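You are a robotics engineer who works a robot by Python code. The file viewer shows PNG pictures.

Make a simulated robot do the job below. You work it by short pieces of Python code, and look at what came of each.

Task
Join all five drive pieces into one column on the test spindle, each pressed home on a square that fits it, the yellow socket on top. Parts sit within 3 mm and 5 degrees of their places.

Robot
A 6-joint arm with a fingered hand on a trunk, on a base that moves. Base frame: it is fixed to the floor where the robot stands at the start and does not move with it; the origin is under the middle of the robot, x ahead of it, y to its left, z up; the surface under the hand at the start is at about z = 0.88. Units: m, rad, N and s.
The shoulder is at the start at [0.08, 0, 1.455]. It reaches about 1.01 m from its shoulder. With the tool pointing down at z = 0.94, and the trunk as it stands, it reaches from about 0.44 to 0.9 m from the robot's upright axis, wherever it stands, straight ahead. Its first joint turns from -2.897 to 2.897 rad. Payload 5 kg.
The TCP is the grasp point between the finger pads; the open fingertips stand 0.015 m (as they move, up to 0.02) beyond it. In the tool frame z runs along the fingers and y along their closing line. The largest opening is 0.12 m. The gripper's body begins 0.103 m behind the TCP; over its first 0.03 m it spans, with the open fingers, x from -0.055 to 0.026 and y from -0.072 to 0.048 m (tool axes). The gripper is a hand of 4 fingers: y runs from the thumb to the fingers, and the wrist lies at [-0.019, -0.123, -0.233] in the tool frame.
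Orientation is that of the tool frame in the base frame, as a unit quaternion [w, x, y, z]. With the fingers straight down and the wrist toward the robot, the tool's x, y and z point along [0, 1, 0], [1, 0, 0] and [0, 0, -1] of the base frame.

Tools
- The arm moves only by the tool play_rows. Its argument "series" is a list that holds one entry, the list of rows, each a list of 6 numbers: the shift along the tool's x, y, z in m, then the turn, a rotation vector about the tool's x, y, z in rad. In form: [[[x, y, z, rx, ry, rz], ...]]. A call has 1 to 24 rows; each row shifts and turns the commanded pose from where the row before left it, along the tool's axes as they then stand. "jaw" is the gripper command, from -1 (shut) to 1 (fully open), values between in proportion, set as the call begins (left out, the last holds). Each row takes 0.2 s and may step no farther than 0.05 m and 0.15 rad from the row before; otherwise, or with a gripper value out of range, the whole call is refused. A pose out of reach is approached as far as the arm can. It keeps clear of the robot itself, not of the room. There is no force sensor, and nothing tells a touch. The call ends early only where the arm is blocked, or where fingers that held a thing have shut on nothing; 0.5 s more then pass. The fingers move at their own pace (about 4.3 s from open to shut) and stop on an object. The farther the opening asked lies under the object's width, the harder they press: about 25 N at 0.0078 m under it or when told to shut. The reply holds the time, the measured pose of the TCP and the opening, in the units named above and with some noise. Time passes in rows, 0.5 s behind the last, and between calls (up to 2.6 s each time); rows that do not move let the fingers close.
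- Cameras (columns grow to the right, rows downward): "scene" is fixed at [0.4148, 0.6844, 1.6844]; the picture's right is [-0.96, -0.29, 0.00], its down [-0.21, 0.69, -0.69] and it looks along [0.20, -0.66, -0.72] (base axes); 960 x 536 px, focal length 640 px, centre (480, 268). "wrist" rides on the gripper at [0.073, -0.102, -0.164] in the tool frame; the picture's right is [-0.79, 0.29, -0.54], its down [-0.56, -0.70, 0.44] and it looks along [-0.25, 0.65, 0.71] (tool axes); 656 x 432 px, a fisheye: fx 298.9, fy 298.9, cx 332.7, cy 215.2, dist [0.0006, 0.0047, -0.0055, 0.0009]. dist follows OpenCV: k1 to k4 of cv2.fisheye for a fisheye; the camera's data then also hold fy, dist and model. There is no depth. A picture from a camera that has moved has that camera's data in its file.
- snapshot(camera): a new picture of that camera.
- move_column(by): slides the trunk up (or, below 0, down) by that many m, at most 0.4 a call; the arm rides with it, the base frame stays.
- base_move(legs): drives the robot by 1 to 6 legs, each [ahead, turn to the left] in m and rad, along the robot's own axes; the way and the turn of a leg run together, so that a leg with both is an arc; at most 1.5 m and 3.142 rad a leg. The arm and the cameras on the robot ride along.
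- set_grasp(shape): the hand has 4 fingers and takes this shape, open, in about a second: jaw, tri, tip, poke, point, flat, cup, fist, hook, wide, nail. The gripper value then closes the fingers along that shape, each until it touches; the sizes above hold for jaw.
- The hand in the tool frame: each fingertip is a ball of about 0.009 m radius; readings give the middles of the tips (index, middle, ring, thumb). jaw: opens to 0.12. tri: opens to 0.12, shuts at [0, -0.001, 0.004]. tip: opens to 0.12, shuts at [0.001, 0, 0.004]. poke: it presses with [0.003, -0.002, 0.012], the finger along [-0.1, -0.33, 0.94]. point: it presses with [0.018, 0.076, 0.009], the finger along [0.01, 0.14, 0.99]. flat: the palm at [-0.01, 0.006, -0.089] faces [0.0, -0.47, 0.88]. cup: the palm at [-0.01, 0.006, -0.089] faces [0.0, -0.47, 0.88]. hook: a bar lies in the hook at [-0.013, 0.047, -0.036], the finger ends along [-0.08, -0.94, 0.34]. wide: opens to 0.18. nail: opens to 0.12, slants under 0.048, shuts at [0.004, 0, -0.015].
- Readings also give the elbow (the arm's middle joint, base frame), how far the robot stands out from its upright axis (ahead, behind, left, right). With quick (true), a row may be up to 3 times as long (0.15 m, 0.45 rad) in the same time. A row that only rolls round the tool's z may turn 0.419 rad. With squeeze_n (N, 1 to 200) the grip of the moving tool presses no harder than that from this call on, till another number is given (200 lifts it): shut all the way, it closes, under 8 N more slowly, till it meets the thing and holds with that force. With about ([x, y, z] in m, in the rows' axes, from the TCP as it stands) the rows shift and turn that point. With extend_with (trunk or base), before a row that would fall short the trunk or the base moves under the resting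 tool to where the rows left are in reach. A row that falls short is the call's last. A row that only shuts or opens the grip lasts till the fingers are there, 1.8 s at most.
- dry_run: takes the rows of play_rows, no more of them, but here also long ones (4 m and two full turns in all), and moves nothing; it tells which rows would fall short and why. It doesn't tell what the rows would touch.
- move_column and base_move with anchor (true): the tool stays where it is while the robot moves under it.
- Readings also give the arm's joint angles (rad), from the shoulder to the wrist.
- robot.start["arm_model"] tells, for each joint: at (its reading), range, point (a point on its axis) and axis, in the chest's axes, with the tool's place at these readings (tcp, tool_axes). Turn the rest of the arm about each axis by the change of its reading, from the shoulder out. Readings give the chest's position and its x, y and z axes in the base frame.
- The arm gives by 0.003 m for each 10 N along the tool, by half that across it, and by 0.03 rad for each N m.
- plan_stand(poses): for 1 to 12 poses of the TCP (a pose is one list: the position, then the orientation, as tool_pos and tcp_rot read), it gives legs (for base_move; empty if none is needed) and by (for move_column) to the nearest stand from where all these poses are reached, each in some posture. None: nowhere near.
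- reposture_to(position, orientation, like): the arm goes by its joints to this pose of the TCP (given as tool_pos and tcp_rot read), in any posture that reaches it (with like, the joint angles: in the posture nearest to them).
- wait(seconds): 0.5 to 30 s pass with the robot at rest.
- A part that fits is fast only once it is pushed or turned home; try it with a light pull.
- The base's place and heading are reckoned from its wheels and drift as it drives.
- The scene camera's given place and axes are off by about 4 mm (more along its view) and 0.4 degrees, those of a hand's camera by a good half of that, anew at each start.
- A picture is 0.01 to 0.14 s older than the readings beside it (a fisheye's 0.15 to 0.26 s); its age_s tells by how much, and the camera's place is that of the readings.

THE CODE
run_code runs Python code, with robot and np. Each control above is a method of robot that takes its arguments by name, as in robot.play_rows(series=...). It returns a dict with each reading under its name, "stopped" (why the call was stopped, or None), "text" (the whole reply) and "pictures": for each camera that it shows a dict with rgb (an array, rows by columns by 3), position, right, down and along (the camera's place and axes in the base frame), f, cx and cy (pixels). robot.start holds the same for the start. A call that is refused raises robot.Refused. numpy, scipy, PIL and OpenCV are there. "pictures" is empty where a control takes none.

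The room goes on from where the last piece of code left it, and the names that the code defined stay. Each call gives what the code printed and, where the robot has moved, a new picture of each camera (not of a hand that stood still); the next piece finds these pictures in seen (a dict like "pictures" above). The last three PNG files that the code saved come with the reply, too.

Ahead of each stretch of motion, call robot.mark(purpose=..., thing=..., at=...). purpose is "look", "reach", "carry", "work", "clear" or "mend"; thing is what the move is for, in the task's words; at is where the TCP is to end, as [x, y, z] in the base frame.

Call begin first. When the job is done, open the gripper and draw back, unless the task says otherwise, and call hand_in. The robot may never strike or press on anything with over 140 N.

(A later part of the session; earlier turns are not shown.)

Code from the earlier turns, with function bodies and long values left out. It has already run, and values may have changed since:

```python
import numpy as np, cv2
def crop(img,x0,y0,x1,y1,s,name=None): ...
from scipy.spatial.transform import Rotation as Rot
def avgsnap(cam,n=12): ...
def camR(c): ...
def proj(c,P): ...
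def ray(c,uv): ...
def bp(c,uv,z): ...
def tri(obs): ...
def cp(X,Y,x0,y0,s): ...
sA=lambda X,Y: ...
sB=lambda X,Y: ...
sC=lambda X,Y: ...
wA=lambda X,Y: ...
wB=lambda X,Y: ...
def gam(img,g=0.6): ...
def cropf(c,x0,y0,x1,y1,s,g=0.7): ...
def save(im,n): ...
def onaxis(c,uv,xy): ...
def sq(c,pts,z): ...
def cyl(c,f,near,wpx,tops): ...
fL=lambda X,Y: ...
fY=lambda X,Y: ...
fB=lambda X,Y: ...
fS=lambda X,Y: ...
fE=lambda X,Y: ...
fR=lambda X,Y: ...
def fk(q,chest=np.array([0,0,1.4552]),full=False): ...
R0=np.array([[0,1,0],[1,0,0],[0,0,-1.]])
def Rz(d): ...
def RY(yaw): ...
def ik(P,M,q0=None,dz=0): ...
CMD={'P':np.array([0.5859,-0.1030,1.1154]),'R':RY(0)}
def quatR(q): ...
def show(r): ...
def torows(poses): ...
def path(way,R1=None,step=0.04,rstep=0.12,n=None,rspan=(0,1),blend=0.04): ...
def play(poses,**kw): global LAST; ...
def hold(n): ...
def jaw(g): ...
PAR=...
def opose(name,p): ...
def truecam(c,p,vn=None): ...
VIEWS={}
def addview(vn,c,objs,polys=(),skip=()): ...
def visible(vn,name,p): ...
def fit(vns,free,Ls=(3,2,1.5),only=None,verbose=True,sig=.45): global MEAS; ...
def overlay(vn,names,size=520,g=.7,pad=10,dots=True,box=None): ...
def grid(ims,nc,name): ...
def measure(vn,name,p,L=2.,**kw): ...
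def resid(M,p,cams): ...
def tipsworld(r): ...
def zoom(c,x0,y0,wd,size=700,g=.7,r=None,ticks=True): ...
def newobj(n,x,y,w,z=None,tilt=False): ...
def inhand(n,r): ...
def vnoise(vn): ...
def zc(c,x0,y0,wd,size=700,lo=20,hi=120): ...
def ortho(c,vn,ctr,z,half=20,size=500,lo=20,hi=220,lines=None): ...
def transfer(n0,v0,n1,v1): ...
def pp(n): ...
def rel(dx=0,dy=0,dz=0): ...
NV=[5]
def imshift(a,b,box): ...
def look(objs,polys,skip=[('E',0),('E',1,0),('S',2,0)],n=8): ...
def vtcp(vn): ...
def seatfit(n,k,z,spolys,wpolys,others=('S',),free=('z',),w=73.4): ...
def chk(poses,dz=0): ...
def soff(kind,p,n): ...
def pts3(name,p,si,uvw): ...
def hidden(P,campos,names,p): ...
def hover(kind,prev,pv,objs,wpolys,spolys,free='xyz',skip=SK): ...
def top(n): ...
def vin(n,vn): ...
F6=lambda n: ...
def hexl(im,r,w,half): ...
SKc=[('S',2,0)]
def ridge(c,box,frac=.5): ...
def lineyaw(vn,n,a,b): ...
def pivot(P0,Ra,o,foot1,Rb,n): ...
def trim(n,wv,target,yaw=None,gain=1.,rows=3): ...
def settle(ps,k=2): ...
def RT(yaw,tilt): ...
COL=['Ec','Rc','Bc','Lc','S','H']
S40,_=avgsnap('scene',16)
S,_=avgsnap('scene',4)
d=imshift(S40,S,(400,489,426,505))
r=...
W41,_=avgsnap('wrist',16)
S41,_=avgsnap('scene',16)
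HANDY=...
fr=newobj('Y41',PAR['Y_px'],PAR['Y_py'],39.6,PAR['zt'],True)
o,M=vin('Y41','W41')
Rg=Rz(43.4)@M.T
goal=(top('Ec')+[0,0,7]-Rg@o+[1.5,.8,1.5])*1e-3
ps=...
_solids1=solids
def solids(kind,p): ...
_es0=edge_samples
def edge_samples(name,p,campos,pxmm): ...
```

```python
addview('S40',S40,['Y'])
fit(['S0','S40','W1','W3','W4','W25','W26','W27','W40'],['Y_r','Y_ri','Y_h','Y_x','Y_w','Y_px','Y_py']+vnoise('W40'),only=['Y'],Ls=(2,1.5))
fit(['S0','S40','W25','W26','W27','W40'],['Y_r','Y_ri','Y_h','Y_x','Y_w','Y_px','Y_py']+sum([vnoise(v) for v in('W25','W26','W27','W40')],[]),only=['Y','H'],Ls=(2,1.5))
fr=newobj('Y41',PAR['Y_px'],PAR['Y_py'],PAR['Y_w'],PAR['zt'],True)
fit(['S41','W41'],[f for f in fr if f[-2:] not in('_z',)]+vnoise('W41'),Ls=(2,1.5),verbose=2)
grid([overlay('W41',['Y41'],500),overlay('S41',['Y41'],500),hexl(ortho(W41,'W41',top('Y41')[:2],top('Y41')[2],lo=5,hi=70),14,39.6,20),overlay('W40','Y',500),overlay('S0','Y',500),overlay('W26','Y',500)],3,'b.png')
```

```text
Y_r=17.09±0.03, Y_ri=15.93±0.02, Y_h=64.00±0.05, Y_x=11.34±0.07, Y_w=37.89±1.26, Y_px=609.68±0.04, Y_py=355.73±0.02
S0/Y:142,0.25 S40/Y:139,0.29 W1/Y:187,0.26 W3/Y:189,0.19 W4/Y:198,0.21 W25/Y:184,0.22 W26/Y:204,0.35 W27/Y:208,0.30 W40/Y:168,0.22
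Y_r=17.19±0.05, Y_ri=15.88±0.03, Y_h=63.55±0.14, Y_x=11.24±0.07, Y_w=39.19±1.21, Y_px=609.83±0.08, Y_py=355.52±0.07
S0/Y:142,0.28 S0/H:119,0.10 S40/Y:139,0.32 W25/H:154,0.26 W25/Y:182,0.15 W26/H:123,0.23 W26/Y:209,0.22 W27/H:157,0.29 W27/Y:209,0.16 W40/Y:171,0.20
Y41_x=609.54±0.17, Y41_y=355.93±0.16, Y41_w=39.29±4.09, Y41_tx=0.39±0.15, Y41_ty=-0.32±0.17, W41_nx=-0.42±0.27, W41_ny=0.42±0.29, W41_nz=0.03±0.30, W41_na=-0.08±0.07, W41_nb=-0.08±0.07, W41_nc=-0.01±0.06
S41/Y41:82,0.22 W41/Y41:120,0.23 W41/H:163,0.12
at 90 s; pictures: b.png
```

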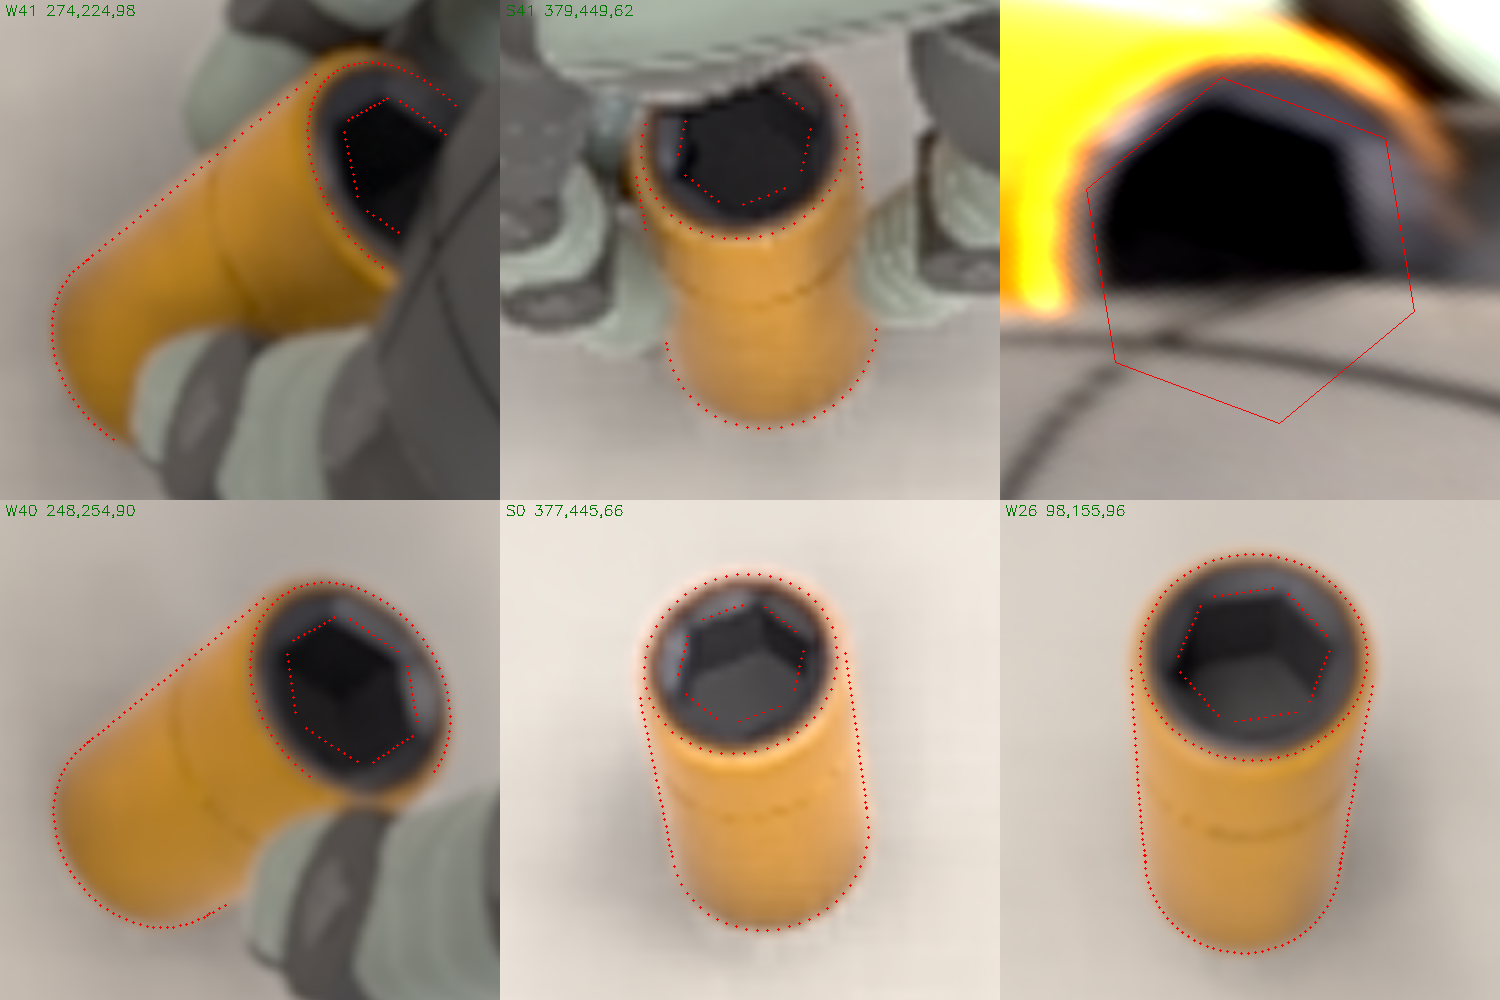

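```python
PAR.update(Y41_tx=0.1,Y41_ty=-0.1,Y41_w=39.4);fit(['S41','W41'],['Y41_x','Y41_y'],Ls=(1.5,),only=['Y41'])
o,M=vin('Y41','W41');Rg=Rz(43.4)@M.T
goal=(top('Ec')+[0,0,6]-Rg@o+[1.5,.8,1.5])*1e-3;print(goal)
ps=settle(path([[0.607,0.345,1.06],[goal[0]+.012,goal[1]+.09,1.261],[goal[0],goal[1],1.261],goal],Rg,rspan=(.15,.85),blend=.06),3)
assert chk(ps,.104)<1e-3
robot.mark(purpose='carry',thing='yellow socket',at=[float(x) for x in goal])
r=play(ps)
n,wv,sv=hover('Y','Y41','W41',COL,[HANDY],[],skip=SKc)
grid([overlay(wv,[n,'Ec'],750,box=(235,220,140)),zoom(globals()[sv],500,50,100,750)],2,'a.png')
```

```text
Y41_x=609.40±0.08, Y41_y=355.76±0.08
S41/Y41:80,0.18 W41/Y41:120,0.31
[ 0.5511 -0.0823  1.2474]
ik worst 0.0 margin 0.043 last q [ 0.41  0.31  0.    2.33  0.5  -1.94 -0.34]
t 93.9 pos [ 0.55   -0.0826  1.2451] err mm [-1.1 -0.3 -2.3] roterr deg [ 0.29 -0.19  0.07] gap 0.0229 stopped None
   tips [[0.0122, 0.0193, 0.0053], [-0.0105, 0.0214, 0.0041], [-0.0335, -0.0051, -0.0774], [0.001, -0.0242, 0.0048]] q [0.415, 0.298, 0.0, 2.328, 0.508, -1.929, -0.34] chest [0.0006, -0.0002, 1.5588]
view 42 (array([ 549.02,  -83.39, 1244.26]), array([ 1.42, -7.94, 16.07]))
Y42 {'x': 551.92, 'y': -83.48, 'z': 1204.8, 'w': 43.52, 'tx': 0.4, 'ty': -0.15}
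Y42_x=551.07±0.10, Y42_y=-82.53±0.06, Y42_z=1204.80±0.13
W42/Y42:105,0.22 S42/Y42:112,0.28
at 94 s; pictures: scene, wrist, a.png
```

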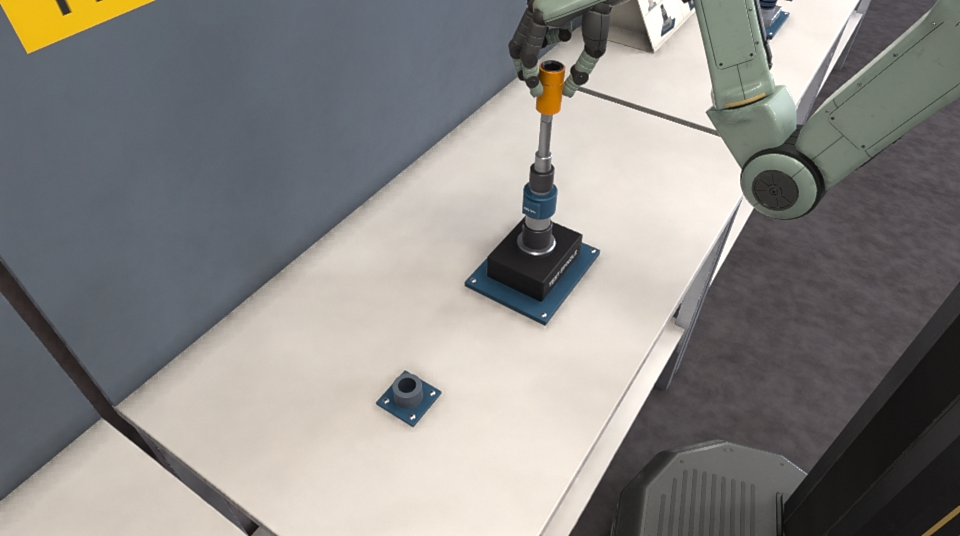

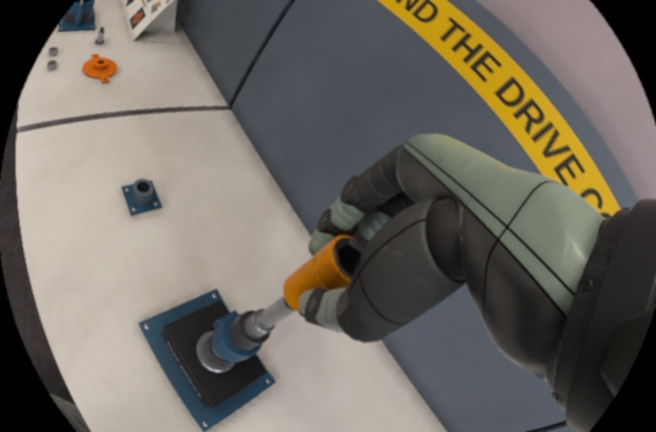

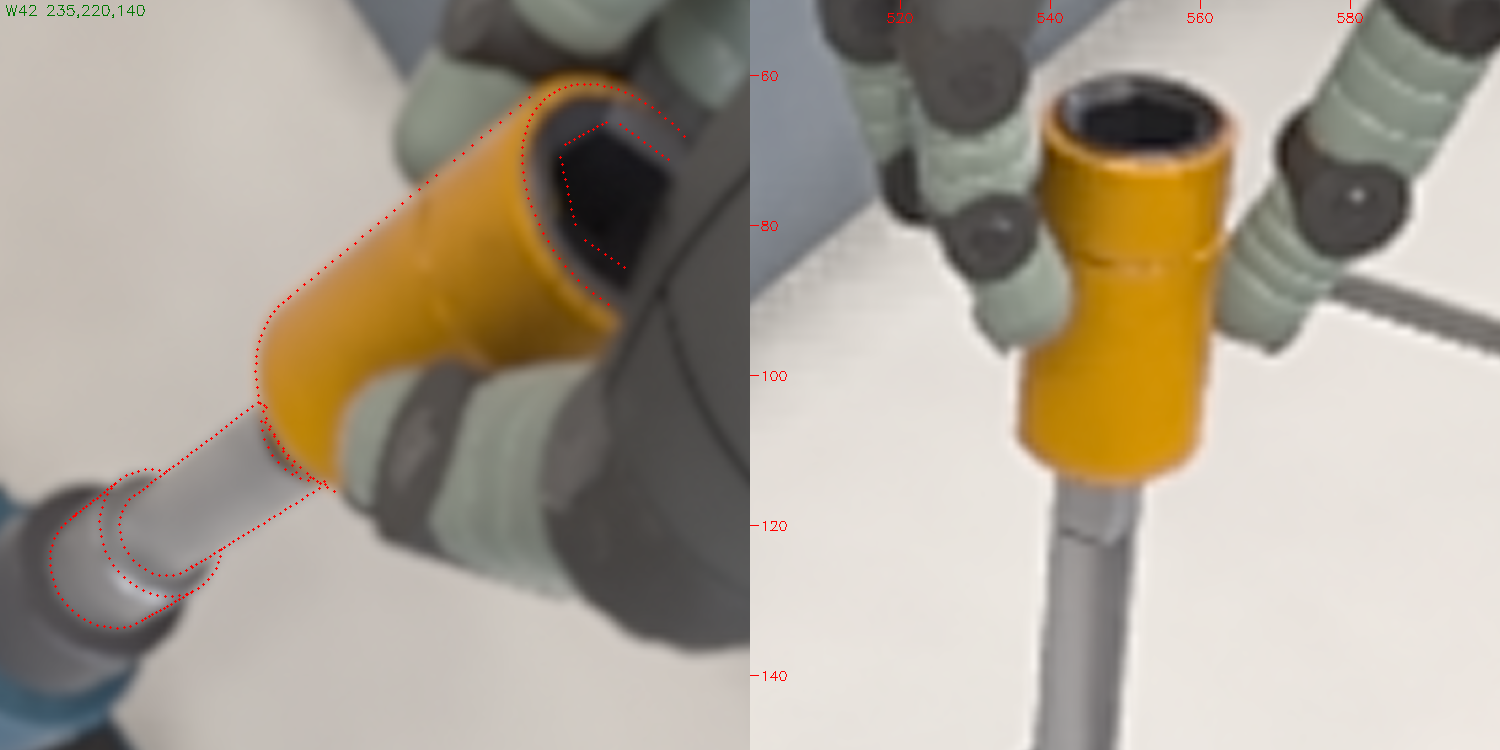

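```python
SPY=[[(520,60),(537,62),(540,78),(544,87),(544,93),(538,98),(520,98)],[(563,80),(572,66),(590,70),(572,99),(561,96),(560,88)]]
addview('S42',S42,['Y42']+COL,polys=SPY,skip=SKc)
fit(['W42','S42'],F6('Y42'),only=['Y42'],Ls=(2,1.5))
print(imshift(W41,W42,(312,238,354,282)),top('Ec'))
grid([overlay('W42',['Y42','Ec'],500),overlay('S42',['Y42','Ec'],500,box=(510,52,80)),hexl(ortho(W42,'W42',top('Y42')[:2],top('Y42')[2],lo=15,hi=90),14,43.4,20),zc(W41,280,225,90,500,0,200),zc(W42,280,225,90,500,0,200),hexl(ortho(S42,None,top('Y42')[:2],top('Y42')[2],lo=15,hi=120),14,43.4,20)],3,'a.png')
```

```text
Y42_x=551.38±0.12, Y42_y=-82.52±0.08, Y42_z=1204.57±0.12, Y42_w=46.10±3.66, Y42_tx=0.61±0.14, Y42_ty=-0.85±0.12
W42/Y42:114,0.13 S42/Y42:89,0.22
(array([-1.47,  1.09]), 0.986) [ 552.4244  -83.435  1200.3888]
at 94 s; pictures: a.png
```

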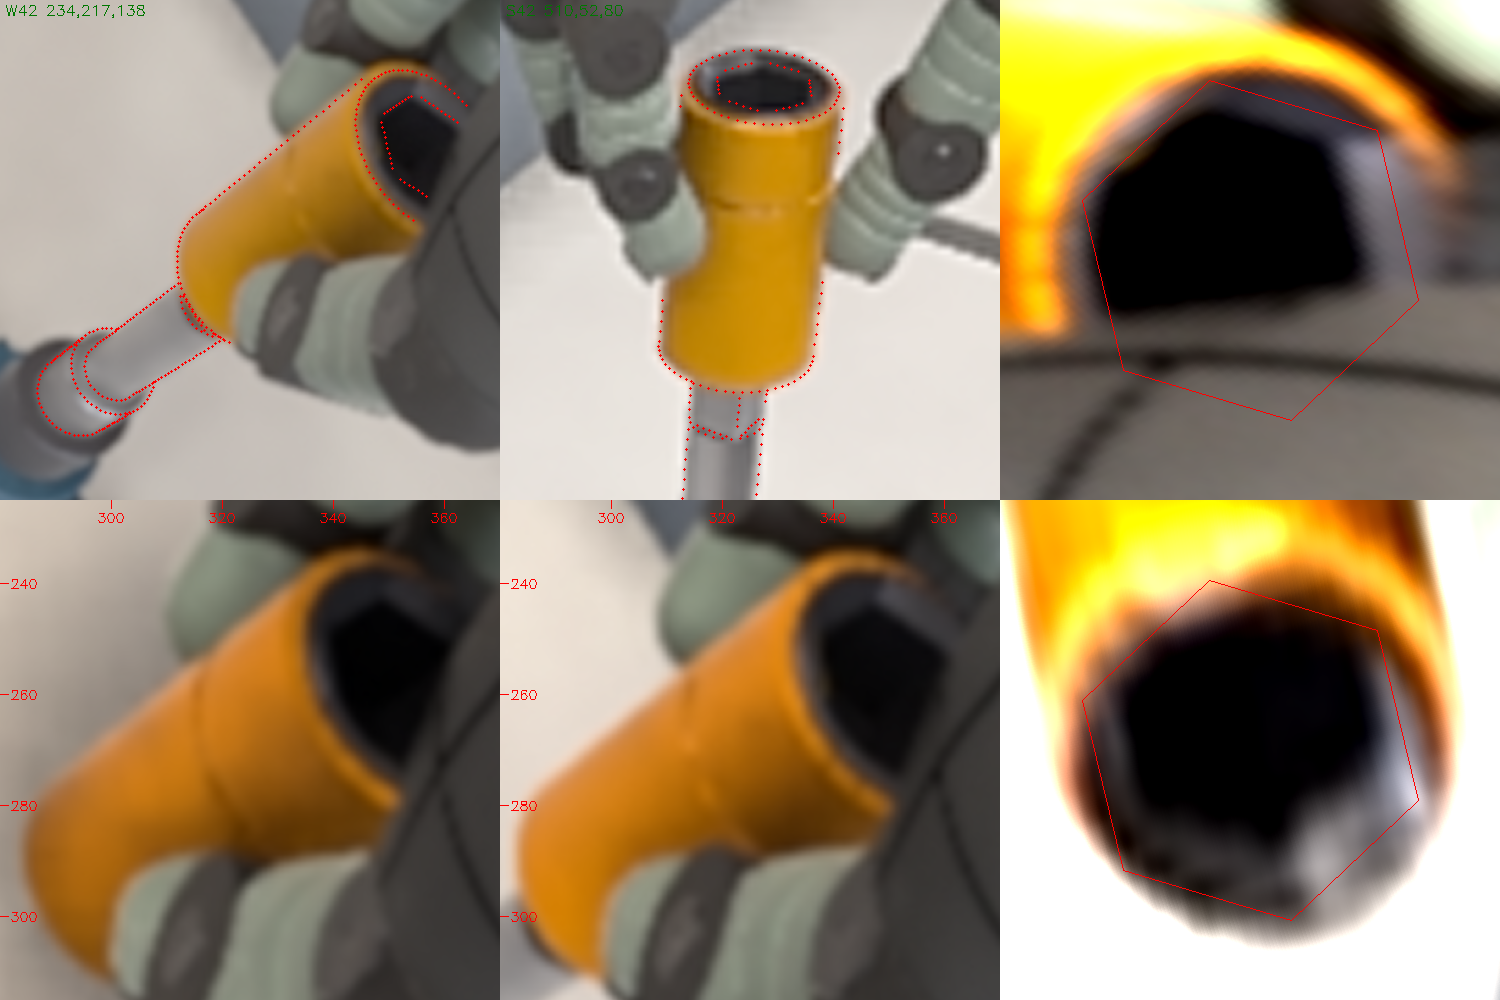

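```python
PAR['Y42_w']=43.5
robot.mark(purpose='work',thing='yellow socket onto the extension',at=[0.552,-0.083,1.226])
r=play(settle(trim('Y42','W42',[552.4,-83.4,1202.0],gain=.7)))
n,wv,sv=hover('Y','Y42','W42',COL,[HANDY],[np.array(p)+[-1,2] for p in SPY],skip=SKc,free=('x','y','z','tx','ty'))
```

```text
t 95.4 pos [ 0.552  -0.0832  1.243 ] err mm [-0.5 -0.4 -1.8] roterr deg [-0.06  0.09  0.11] gap 0.023 stopped None
   tips [[0.0111, 0.0201, 0.0057], [-0.0105, 0.0214, 0.0041], [-0.0335, -0.0051, -0.0774], [0.0012, -0.0244, 0.0044]] q [0.405, 0.307, 0.0, 2.318, 0.487, -1.939, -0.347] chest [0.0008, -0.0, 1.5588]
view 43 (array([ 551.2 ,  -83.7 , 1242.25]), array([ 0.8 , -6.97, 16.13]))
Y43 {'x': 552.97, 'y': -83.36, 'z': 1202.53, 'w': 43.53, 'tx': -0.14, 'ty': 0.02}
Y43_x=553.09±0.12, Y43_y=-83.84±0.08, Y43_z=1202.74±0.14, Y43_tx=-0.00±0.14, Y43_ty=-0.28±0.13
W43/Y43:99,0.13 S43/Y43:89,0.25
at 95 s; pictures: scene, wrist
```

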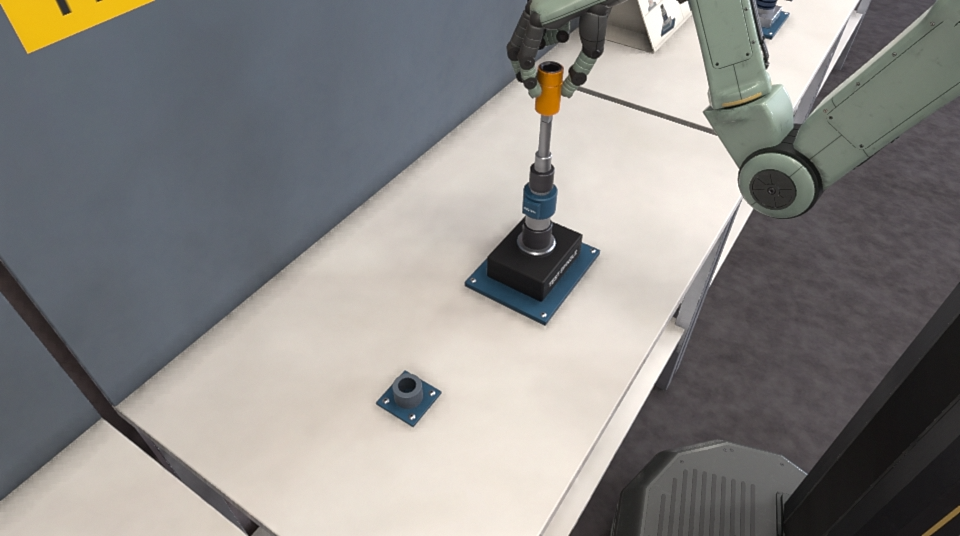

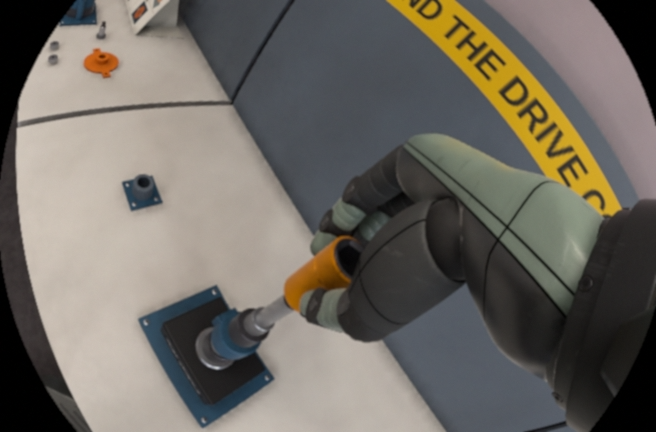

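```python
r=play(settle([(rel(-.45,.2,-z),CMD['R']) for z in(1,2.5,4.2,5.8)],1))
n,wv,sv=hover('Y',n,wv,COL,[HANDY],[np.array(p)+[-1,5] for p in SPY],skip=SKc,free=('x','y','z','tx','ty'))
```

```text
t 96.4 pos [ 0.5501 -0.0835  1.2409] err mm [-2.  -0.9  1.9] roterr deg [-0.04 -0.08  0.11] gap 0.0238 stopped None
   tips [[0.0111, 0.0201, 0.0057], [-0.0105, 0.0214, 0.0041], [-0.0335, -0.0051, -0.0774], [0.0011, -0.0238, 0.0029]] q [0.407, 0.298, 0.0, 2.318, 0.487, -1.929, -0.353] chest [-0.0005, 0.0004, 1.5596]
view 44 (array([ 550.02,  -84.41, 1240.52]), array([ 0.74, -7.18, 16.12]))
Y44 {'x': 552.05, 'y': -84.57, 'z': 1201.02, 'w': 43.51, 'tx': -0.03, 'ty': -0.49}
Y44_x=552.28±0.13, Y44_y=-84.50±0.08, Y44_z=1201.58±0.13, Y44_tx=0.35±0.14, Y44_ty=-0.58±0.13
W44/Y44:100,0.12 S44/Y44:84,0.25
at 96 s; pictures: scene, wrist
```

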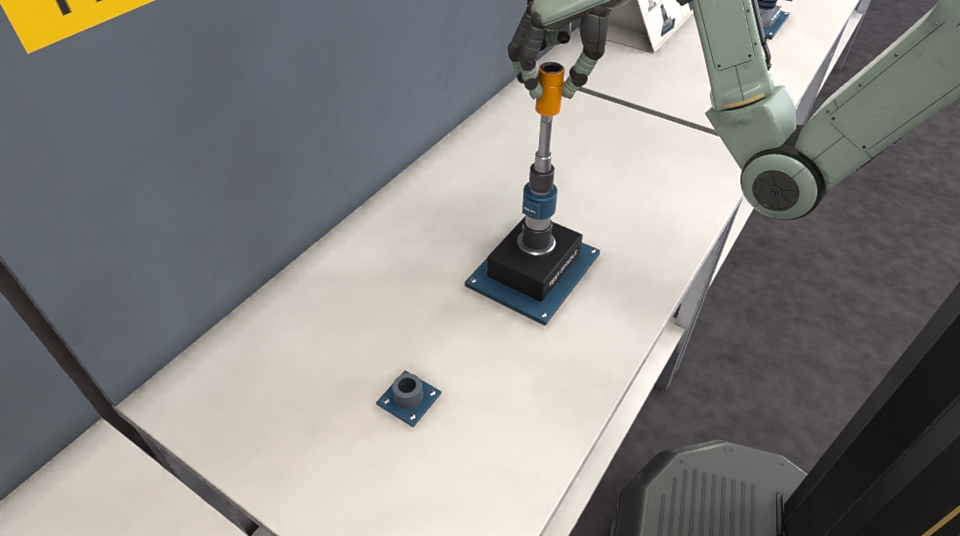

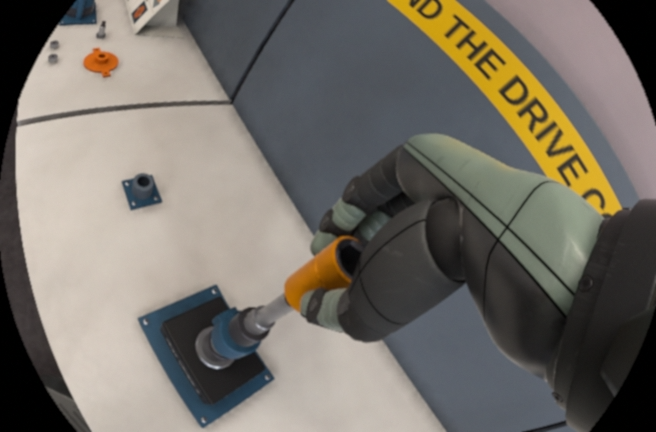

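```python
r=play(settle([(rel(0.1,.5,1.6),CMD['R']),(rel(0.1,1.0,2.4),CMD['R'])],1))
n,wv,sv=hover('Y',n,wv,COL,[HANDY],[np.array(p)+[-1,3] for p in SPY],skip=SKc,free=('x','y','z','tx','ty'))
```

```text
t 97.2 pos [ 0.5509 -0.0827  1.2408] err mm [-1.3 -1.1 -0.6] roterr deg [-0.06  0.09  0.11] gap 0.0234 stopped None
   tips [[0.0117, 0.0189, 0.0053], [-0.0105, 0.0214, 0.0041], [-0.0335, -0.0051, -0.0774], [0.0005, -0.024, 0.0026]] q [0.403, 0.3, 0.0, 2.32, 0.485, -1.934, -0.349] chest [-0.0, 0.0002, 1.5595]
view 45 (array([ 550.27,  -83.99, 1240.76]), array([ 0.73, -7.12, 16.08]))
Y45 {'x': 552.48, 'y': -84.09, 'z': 1201.81, 'w': 43.47, 'tx': 0.34, 'ty': -0.52}
Y45_x=552.64±0.12, Y45_y=-84.22±0.08, Y45_z=1201.25±0.12, Y45_tx=0.62±0.10, Y45_ty=-0.58±0.14
W45/Y45:122,0.11 S45/Y45:86,0.24
at 97 s; pictures: scene, wrist
```

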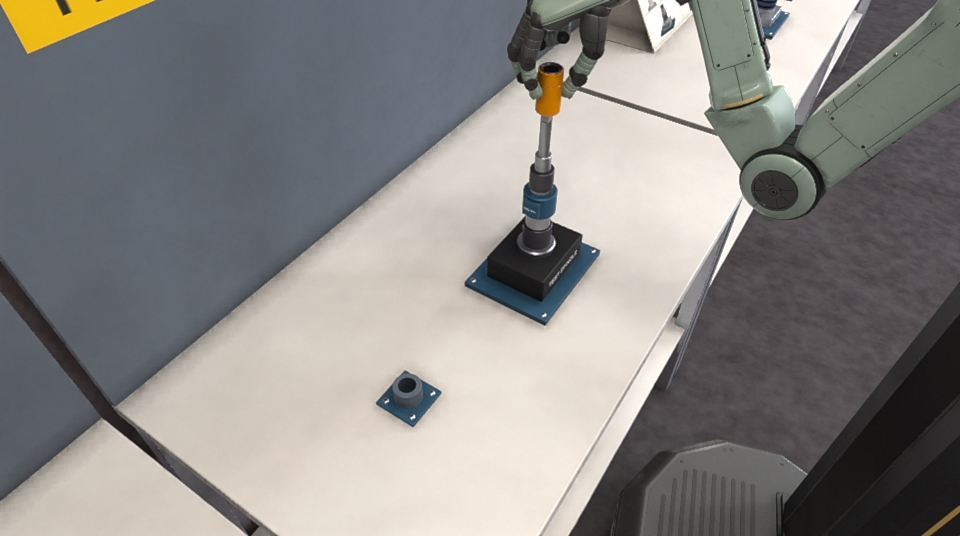

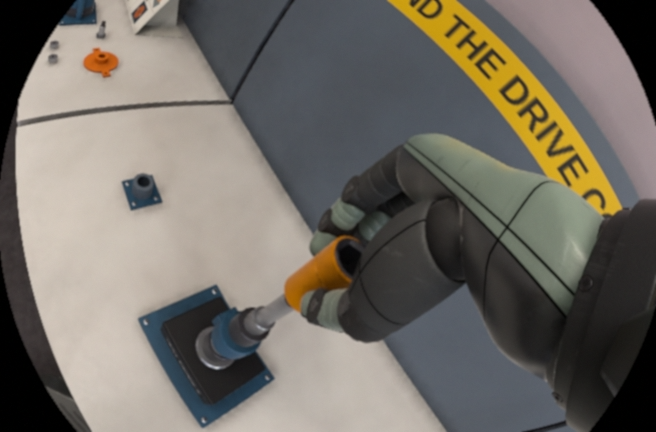

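```python
o,M=vin(n,wv);foot=CMD['P']+CMD['R']@o*1e-3
ps=settle(pivot(CMD['P'],CMD['R'],o*1e-3,foot+np.array([0,.2,0])*1e-3,Rz(-30)@CMD['R'],8),2)
assert chk(ps,.104)<1e-3
r=play(ps)
n,wv,sv=hover('Y',n,wv,COL,[HANDY],[np.array(p)+[-1,3] for p in SPY],skip=SKc,free=('x','y','z','tx','ty'))
grid([overlay(wv,[n,'Ec'],500),overlay(sv,[n,'Ec'],500,box=(510,52,80)),hexl(ortho(VIEWS[wv]['c'],wv,top(n)[:2],top(n)[2],lo=15,hi=90),14,13.4,20)],3,'a.png')
```

```text
ik worst 0.0 margin 0.082 last q [ 0.19  0.25  0.    2.42 -0.04 -1.89  0.02]
t 99.4 pos [ 0.5514 -0.0802  1.2415] err mm [-1.2  0.1  0.1] roterr deg [ 0.18 -0.16 -0.08] gap 0.0229 stopped None
   tips [[0.0117, 0.0189, 0.0053], [-0.0105, 0.0214, 0.0041], [-0.0335, -0.0051, -0.0774], [0.0005, -0.024, 0.0026]] q [0.19, 0.241, 0.0, 2.419, -0.042, -1.888, 0.023] chest [-0.0001, 0.0005, 1.5595]
view 46 (array([ 550.33,  -80.7 , 1240.66]), array([ -1.07,  -7.18, -13.97]))
Y46 {'x': 552.36, 'y': -82.05, 'z': 1201.15, 'w': 13.39, 'tx': 0.3, 'ty': -0.94}
Y46_x=552.64±0.14, Y46_y=-82.91±0.12, Y46_z=1200.95±0.18, Y46_tx=-0.88±0.11, Y46_ty=-0.87±0.15
W46/Y46:122,0.20 S46/Y46:87,0.24
at 99 s; pictures: scene, wrist, a.png
```

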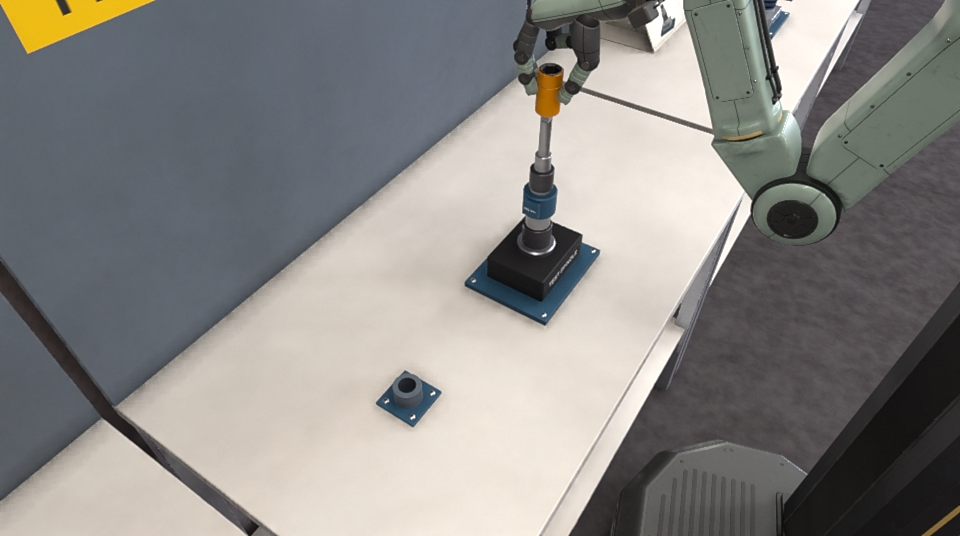

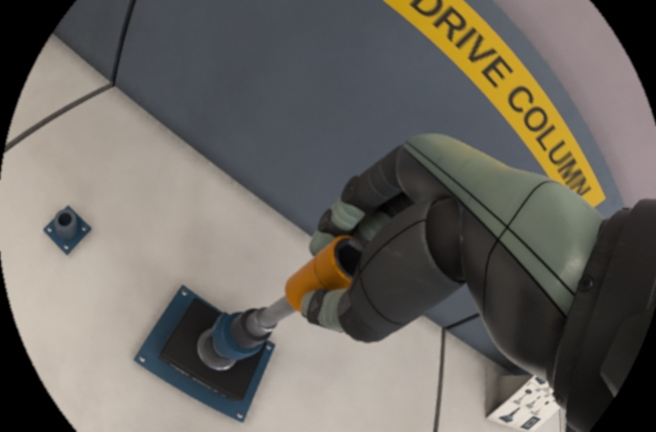

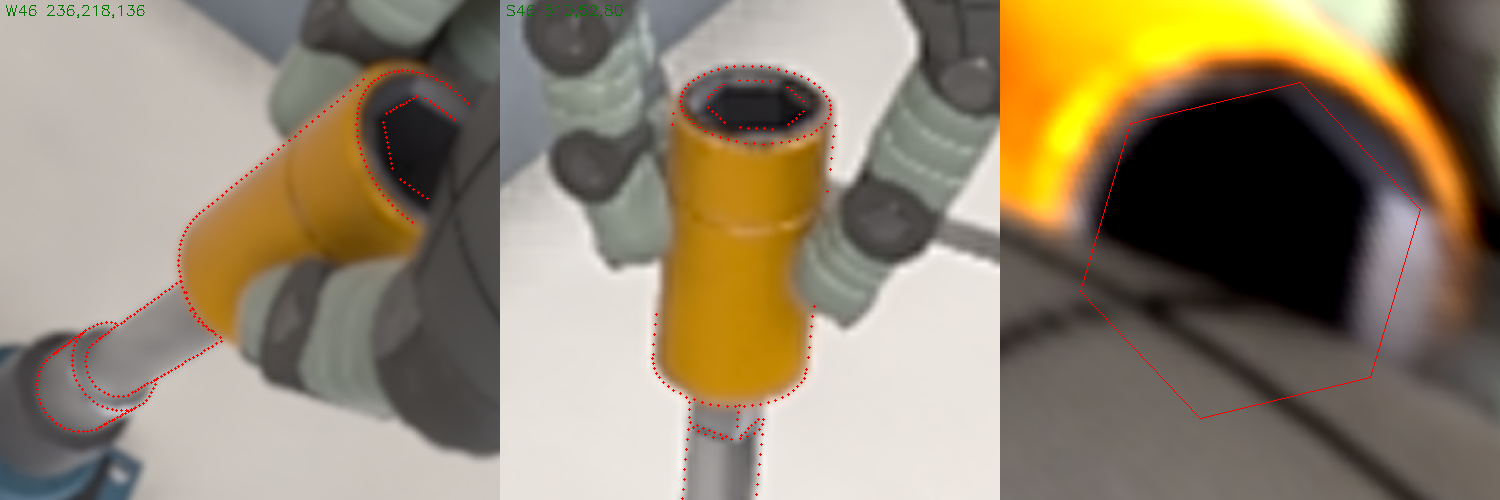

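```python
for k in(44,45,46):
    print(k,imshift(S45,globals()[f'S{k}'],(533,101,562,116)),imshift(S45,globals()[f'S{k}'],(541,60,565,78)))
SPY2=[[(515,60),(536,62),(538,78),(539,96),(520,98)],[(561,78),(572,66),(590,70),(572,107),(558,104),(555,92)]]
addview('S46',S46,['Y46']+COL,polys=SPY2,skip=SKc)
PAR['Y46_z']=1201.3
fit(['W46','S46'],['Y46_x','Y46_y','Y46_tx','Y46_ty','Y46_w'],only=['Y46'],Ls=(2,1.5))
grid([zoom(S45,525,55,75,500),zoom(S46,525,55,75,500),zoom(W46,470,350,100,500)],3,'a.png')
```

```text
44 (array([ 0.17, -0.17]), 0.996) (array([ 0.41, -0.46]), 0.984)
45 (array([0., 0.]), 1.0) (array([0., 0.]), 1.0)
46 (array([-0.15,  0.86]), 0.971) (array([-0.16,  1.13]), 0.968)
Y46_x=552.54±0.12, Y46_y=-82.77±0.09, Y46_tx=-0.99±0.11, Y46_ty=-0.91±0.15, Y46_w=16.64±3.40
W46/Y46:121,0.20 S46/Y46:87,0.23
at 99 s; pictures: a.png
```

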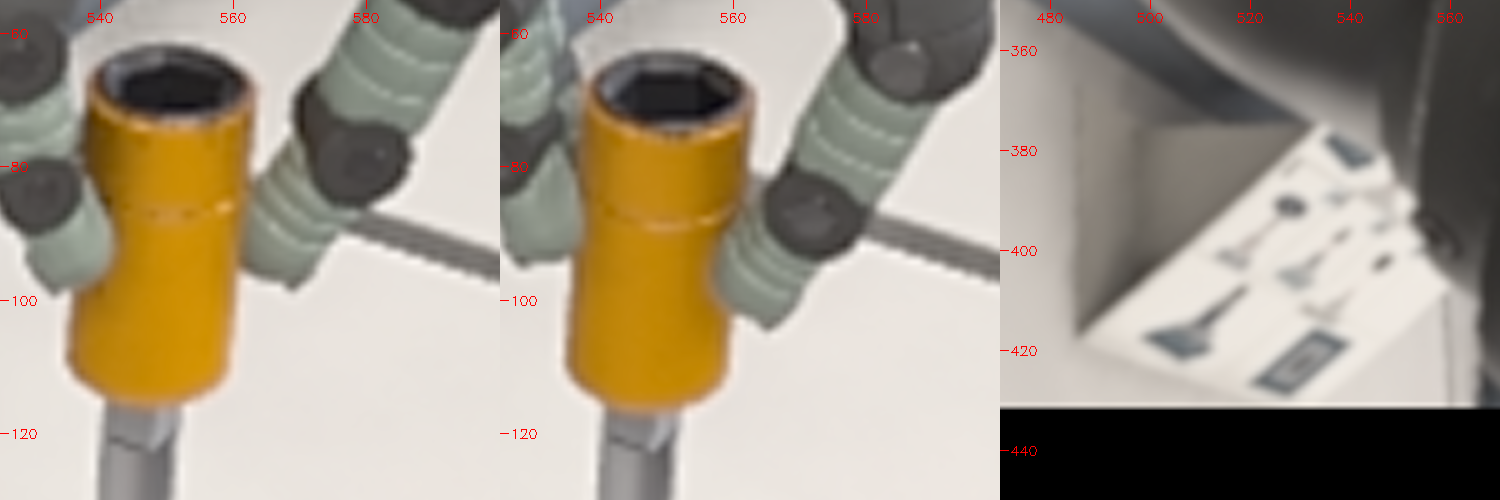

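```python
PAR['Y46_w']=13.4
r=play(settle([(rel(-.1,-.6,0),CMD['R']),(rel(-.1,-1.2,-.5),CMD['R'])],1))
n,wv,sv=hover('Y','Y46','W46',COL,[HANDY],SPY2,skip=SKc,free=('x','y','z','tx','ty'))
print(imshift(S46,S47,(533,104,562,117)),imshift(S46,S47,(541,60,565,78)))
```

```text
t 100.1 pos [ 0.5514 -0.0814  1.2412] err mm [-1.1  0.1  0.3] roterr deg [ 0.18 -0.16 -0.08] gap 0.0229 stopped None
   tips [[0.0117, 0.0189, 0.0053], [-0.0105, 0.0214, 0.0041], [-0.0335, -0.0051, -0.0774], [0.0005, -0.024, 0.0026]] q [0.195, 0.241, 0.0, 2.419, -0.038, -1.888, 0.021] chest [-0.0002, 0.0008, 1.5595]
view 47 (array([ 550.14,  -81.11, 1241.  ]), array([ -1.11,  -7.19, -13.95]))
Y47 {'x': 552.35, 'y': -83.21, 'z': 1201.65, 'w': 13.42, 'tx': -1.02, 'ty': -0.92}
Y47_x=552.60±0.14, Y47_y=-82.93±0.12, Y47_z=1201.27±0.17, Y47_tx=-0.42±0.11, Y47_ty=-1.08±0.15
W47/Y47:122,0.18 S47/Y47:85,0.25
(array([ 0.08, -0.29]), 0.998) (array([ 0.35, -0.46]), 0.986)
at 100 s; pictures: scene, wrist
```

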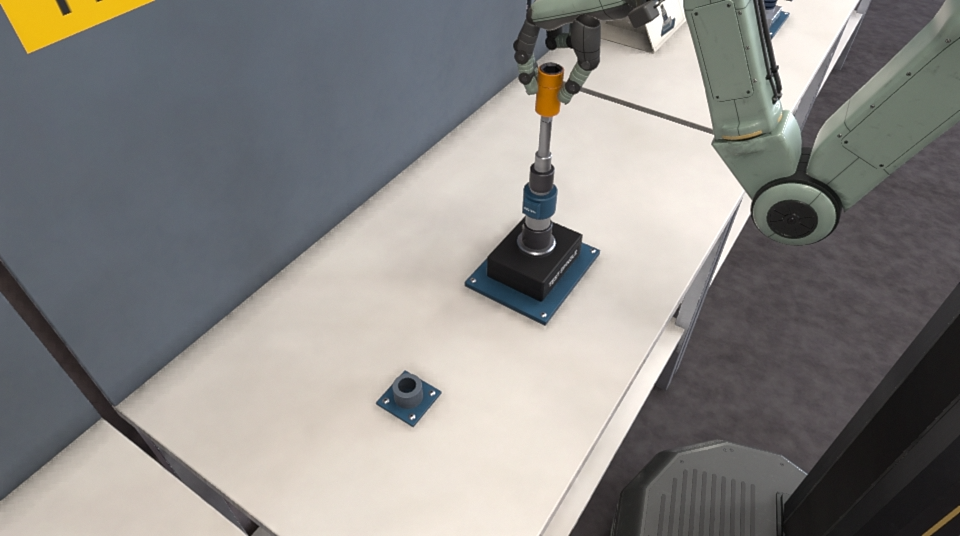

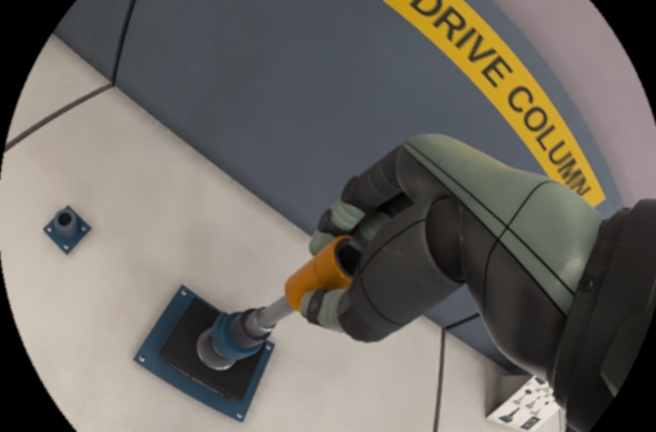

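```python
o,M=vin(n,wv);foot=CMD['P']+CMD['R']@o*1e-3
ps=settle(pivot(CMD['P'],CMD['R'],o*1e-3,foot+np.array([0,-.4,0])*1e-3,Rz(-30)@CMD['R'],8),2)
assert chk(ps,.104)<1e-3
r=play(ps)
SPY3=[[(515,55),(536,55),(538,78),(539,90),(520,92)],[(553,70),(560,55),(590,60),(572,110),(552,110),(548,92)]]
n,wv,sv=hover('Y',n,wv,COL[:-1],[HANDY],SPY3,skip=SKc,free=('x','y','z','tx','ty'))
print(imshift(S47,S48,(533,106,556,117)),imshift(S47,S48,(538,60,552,78)))
grid([overlay(wv,[n,'Ec'],500),overlay(sv,[n,'Ec'],500,box=(510,52,80)),hexl(ortho(VIEWS[wv]['c'],wv,top(n)[:2],top(n)[2],lo=15,hi=90),14,-16.6,20)],3,'a.png')
```

```text
ik worst 0.0 margin 0.037 last q [-0.03  0.29  0.    2.34 -0.57 -1.97  0.39]
t 102.2 pos [ 0.553  -0.0825  1.2386] err mm [-0.8 -1.5 -2.3] roterr deg [ 0.16 -0.1  -0.12] gap 0.0228 stopped None
   tips [[0.0117, 0.0189, 0.0053], [-0.0108, 0.0221, 0.0054], [-0.0335, -0.0051, -0.0774], [0.0005, -0.024, 0.0034]] q [-0.028, 0.281, 0.0, 2.342, -0.571, -1.967, 0.389] chest [-0.0001, -0.0014, 1.5593]
view 48 (array([ 552.01,  -81.27, 1237.81]), array([ -2.96,  -6.56, -43.95]))
Y48 {'x': 553.07, 'y': -83.99, 'z': 1198.06, 'w': -16.62, 'tx': -0.77, 'ty': -0.51}
Y48_x=553.11±0.14, Y48_y=-84.01±0.26, Y48_z=1197.83±0.33, Y48_tx=-0.84±0.15, Y48_ty=-0.35±0.15
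W48/Y48:120,0.19 S48/Y48:70,0.20
(array([-0.28,  1.69]), 0.986) (array([0.45, 1.6 ]), 0.773)
at 102 s; pictures: scene, wrist, a.png
```

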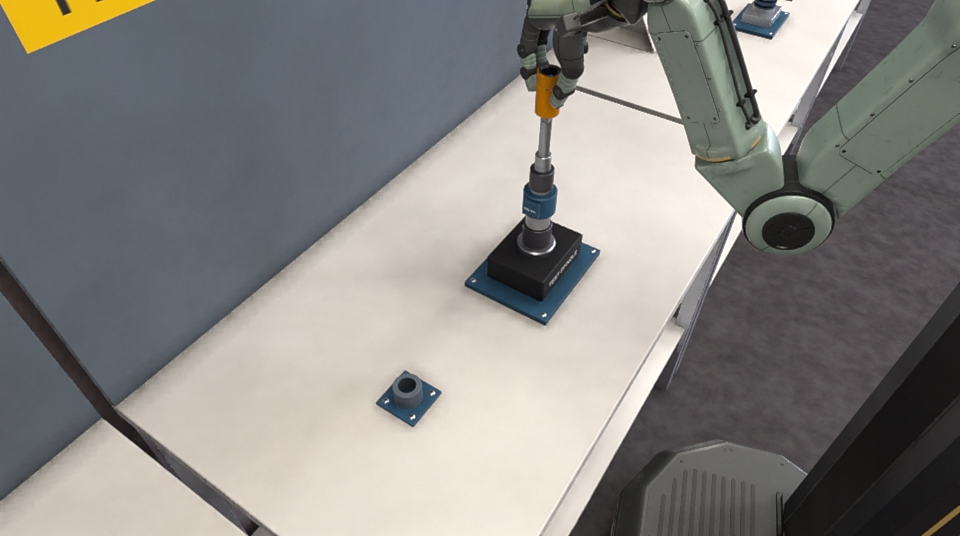

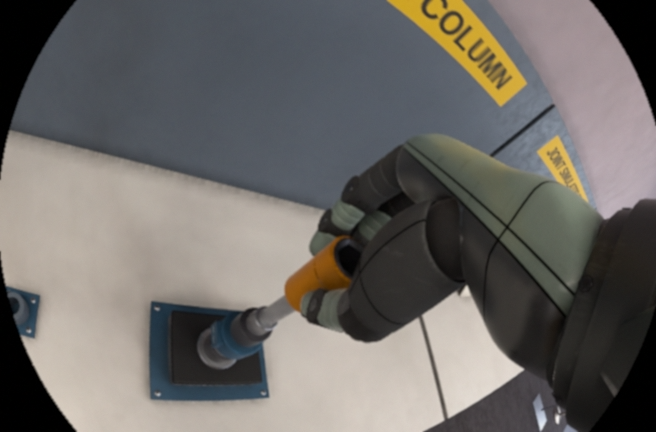

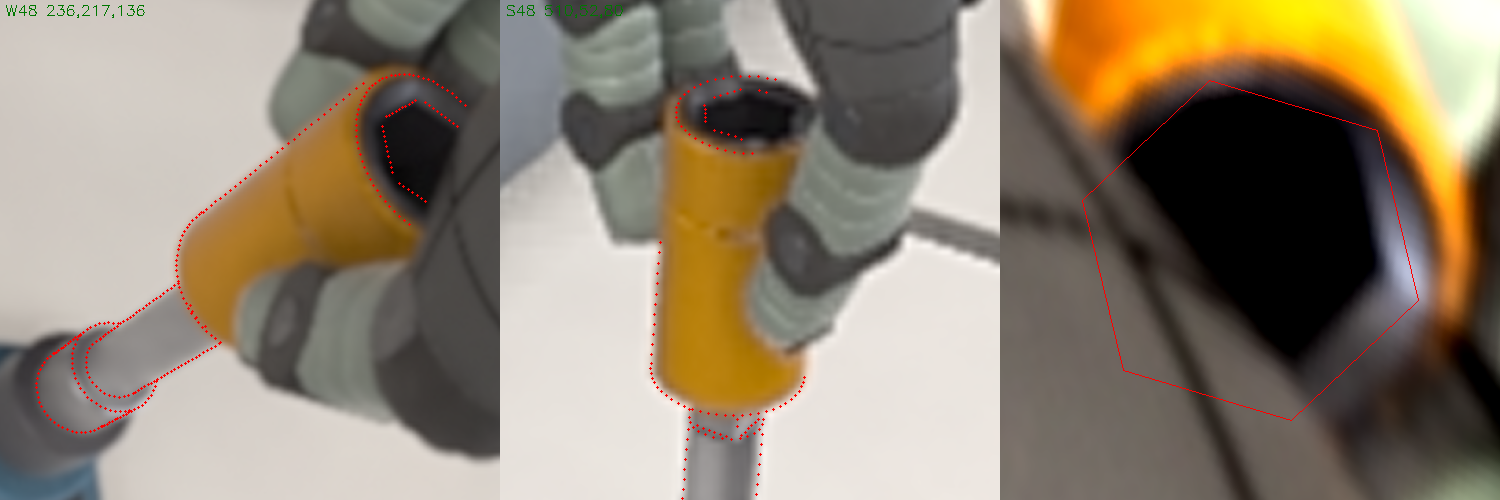

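```python
r=play(path([rel(-.3,0,-12)],n=4))
n,wv,sv=hover('Y',n,wv,COL[:-1],[HANDY],[np.array(p)+[-1,8] for p in SPY3],skip=SKc,free=('x','y','z','tx','ty'))
if PAR[n+'_z']<1191:
    r=play(settle(path([rel(0,0,-12)],n=4),1))
    n,wv,sv=hover('Y',n,wv,COL[:-1],[HANDY],[np.array(p)+[-1,9] for p in SPY3],skip=SKc,free=('x','y','z','tx','ty'))
grid([overlay(wv,[n,'Ec'],700),overlay(sv,[n,'Ec'],700,box=(505,55,90))],2,'a.png')
```

```text
t 103.4 pos [ 0.5541 -0.0819  1.2286] err mm [ 0.6 -0.9 -0.3] roterr deg [ 0.16 -0.1  -0.12] gap 0.0228 stopped None
   tips [[0.0117, 0.0189, 0.0053], [-0.0115, 0.0208, 0.0038], [-0.0335, -0.0051, -0.0774], [0.0005, -0.024, 0.0034]] q [-0.026, 0.255, 0.0, 2.334, -0.562, -1.936, 0.41] chest [-0.0009, -0.0004, 1.5592]
view 49 (array([ 552.01,  -81.85, 1226.87]), array([ -2.95,  -6.55, -43.84]))
Y49 {'x': 553.12, 'y': -84.58, 'z': 1186.89, 'w': -16.51, 'tx': -0.83, 'ty': -0.34}
Y49_x=553.23±0.14, Y49_y=-84.05±0.25, Y49_z=1187.20±0.32, Y49_tx=-0.69±0.15, Y49_ty=-0.40±0.14
W49/Y49:115,0.15 S49/Y49:68,0.24
t 104.6 pos [ 0.5525 -0.0822  1.2264] err mm [-1.  -1.2  9.5] roterr deg [ 0.13 -0.61 -0.09] gap 0.0238 stopped None
   tips [[0.0109, 0.0204, 0.0046], [-0.0121, 0.0219, 0.0047], [-0.0335, -0.0051, -0.0774], [0.0012, -0.023, 0.0029]] q [-0.028, 0.243, 0.0, 2.332, -0.559, -1.915, 0.422] chest [-0.0021, -0.0001, 1.5592]
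view 50 (array([ 551.38,  -81.17, 1224.78]), array([ -2.76,  -7.2 , -43.85]))
Y50 {'x': 553.06, 'y': -83.41, 'z': 1185.12, 'w': -16.5, 'tx': -0.75, 'ty': -1.06}
Y50_x=552.91±0.14, Y50_y=-84.23±0.26, Y50_z=1185.98±0.33, Y50_tx=-0.29±0.19, Y50_ty=-0.64±0.17
W50/Y50:114,0.19 S50/Y50:66,0.19
at 105 s; pictures: scene, wrist, a.png
```

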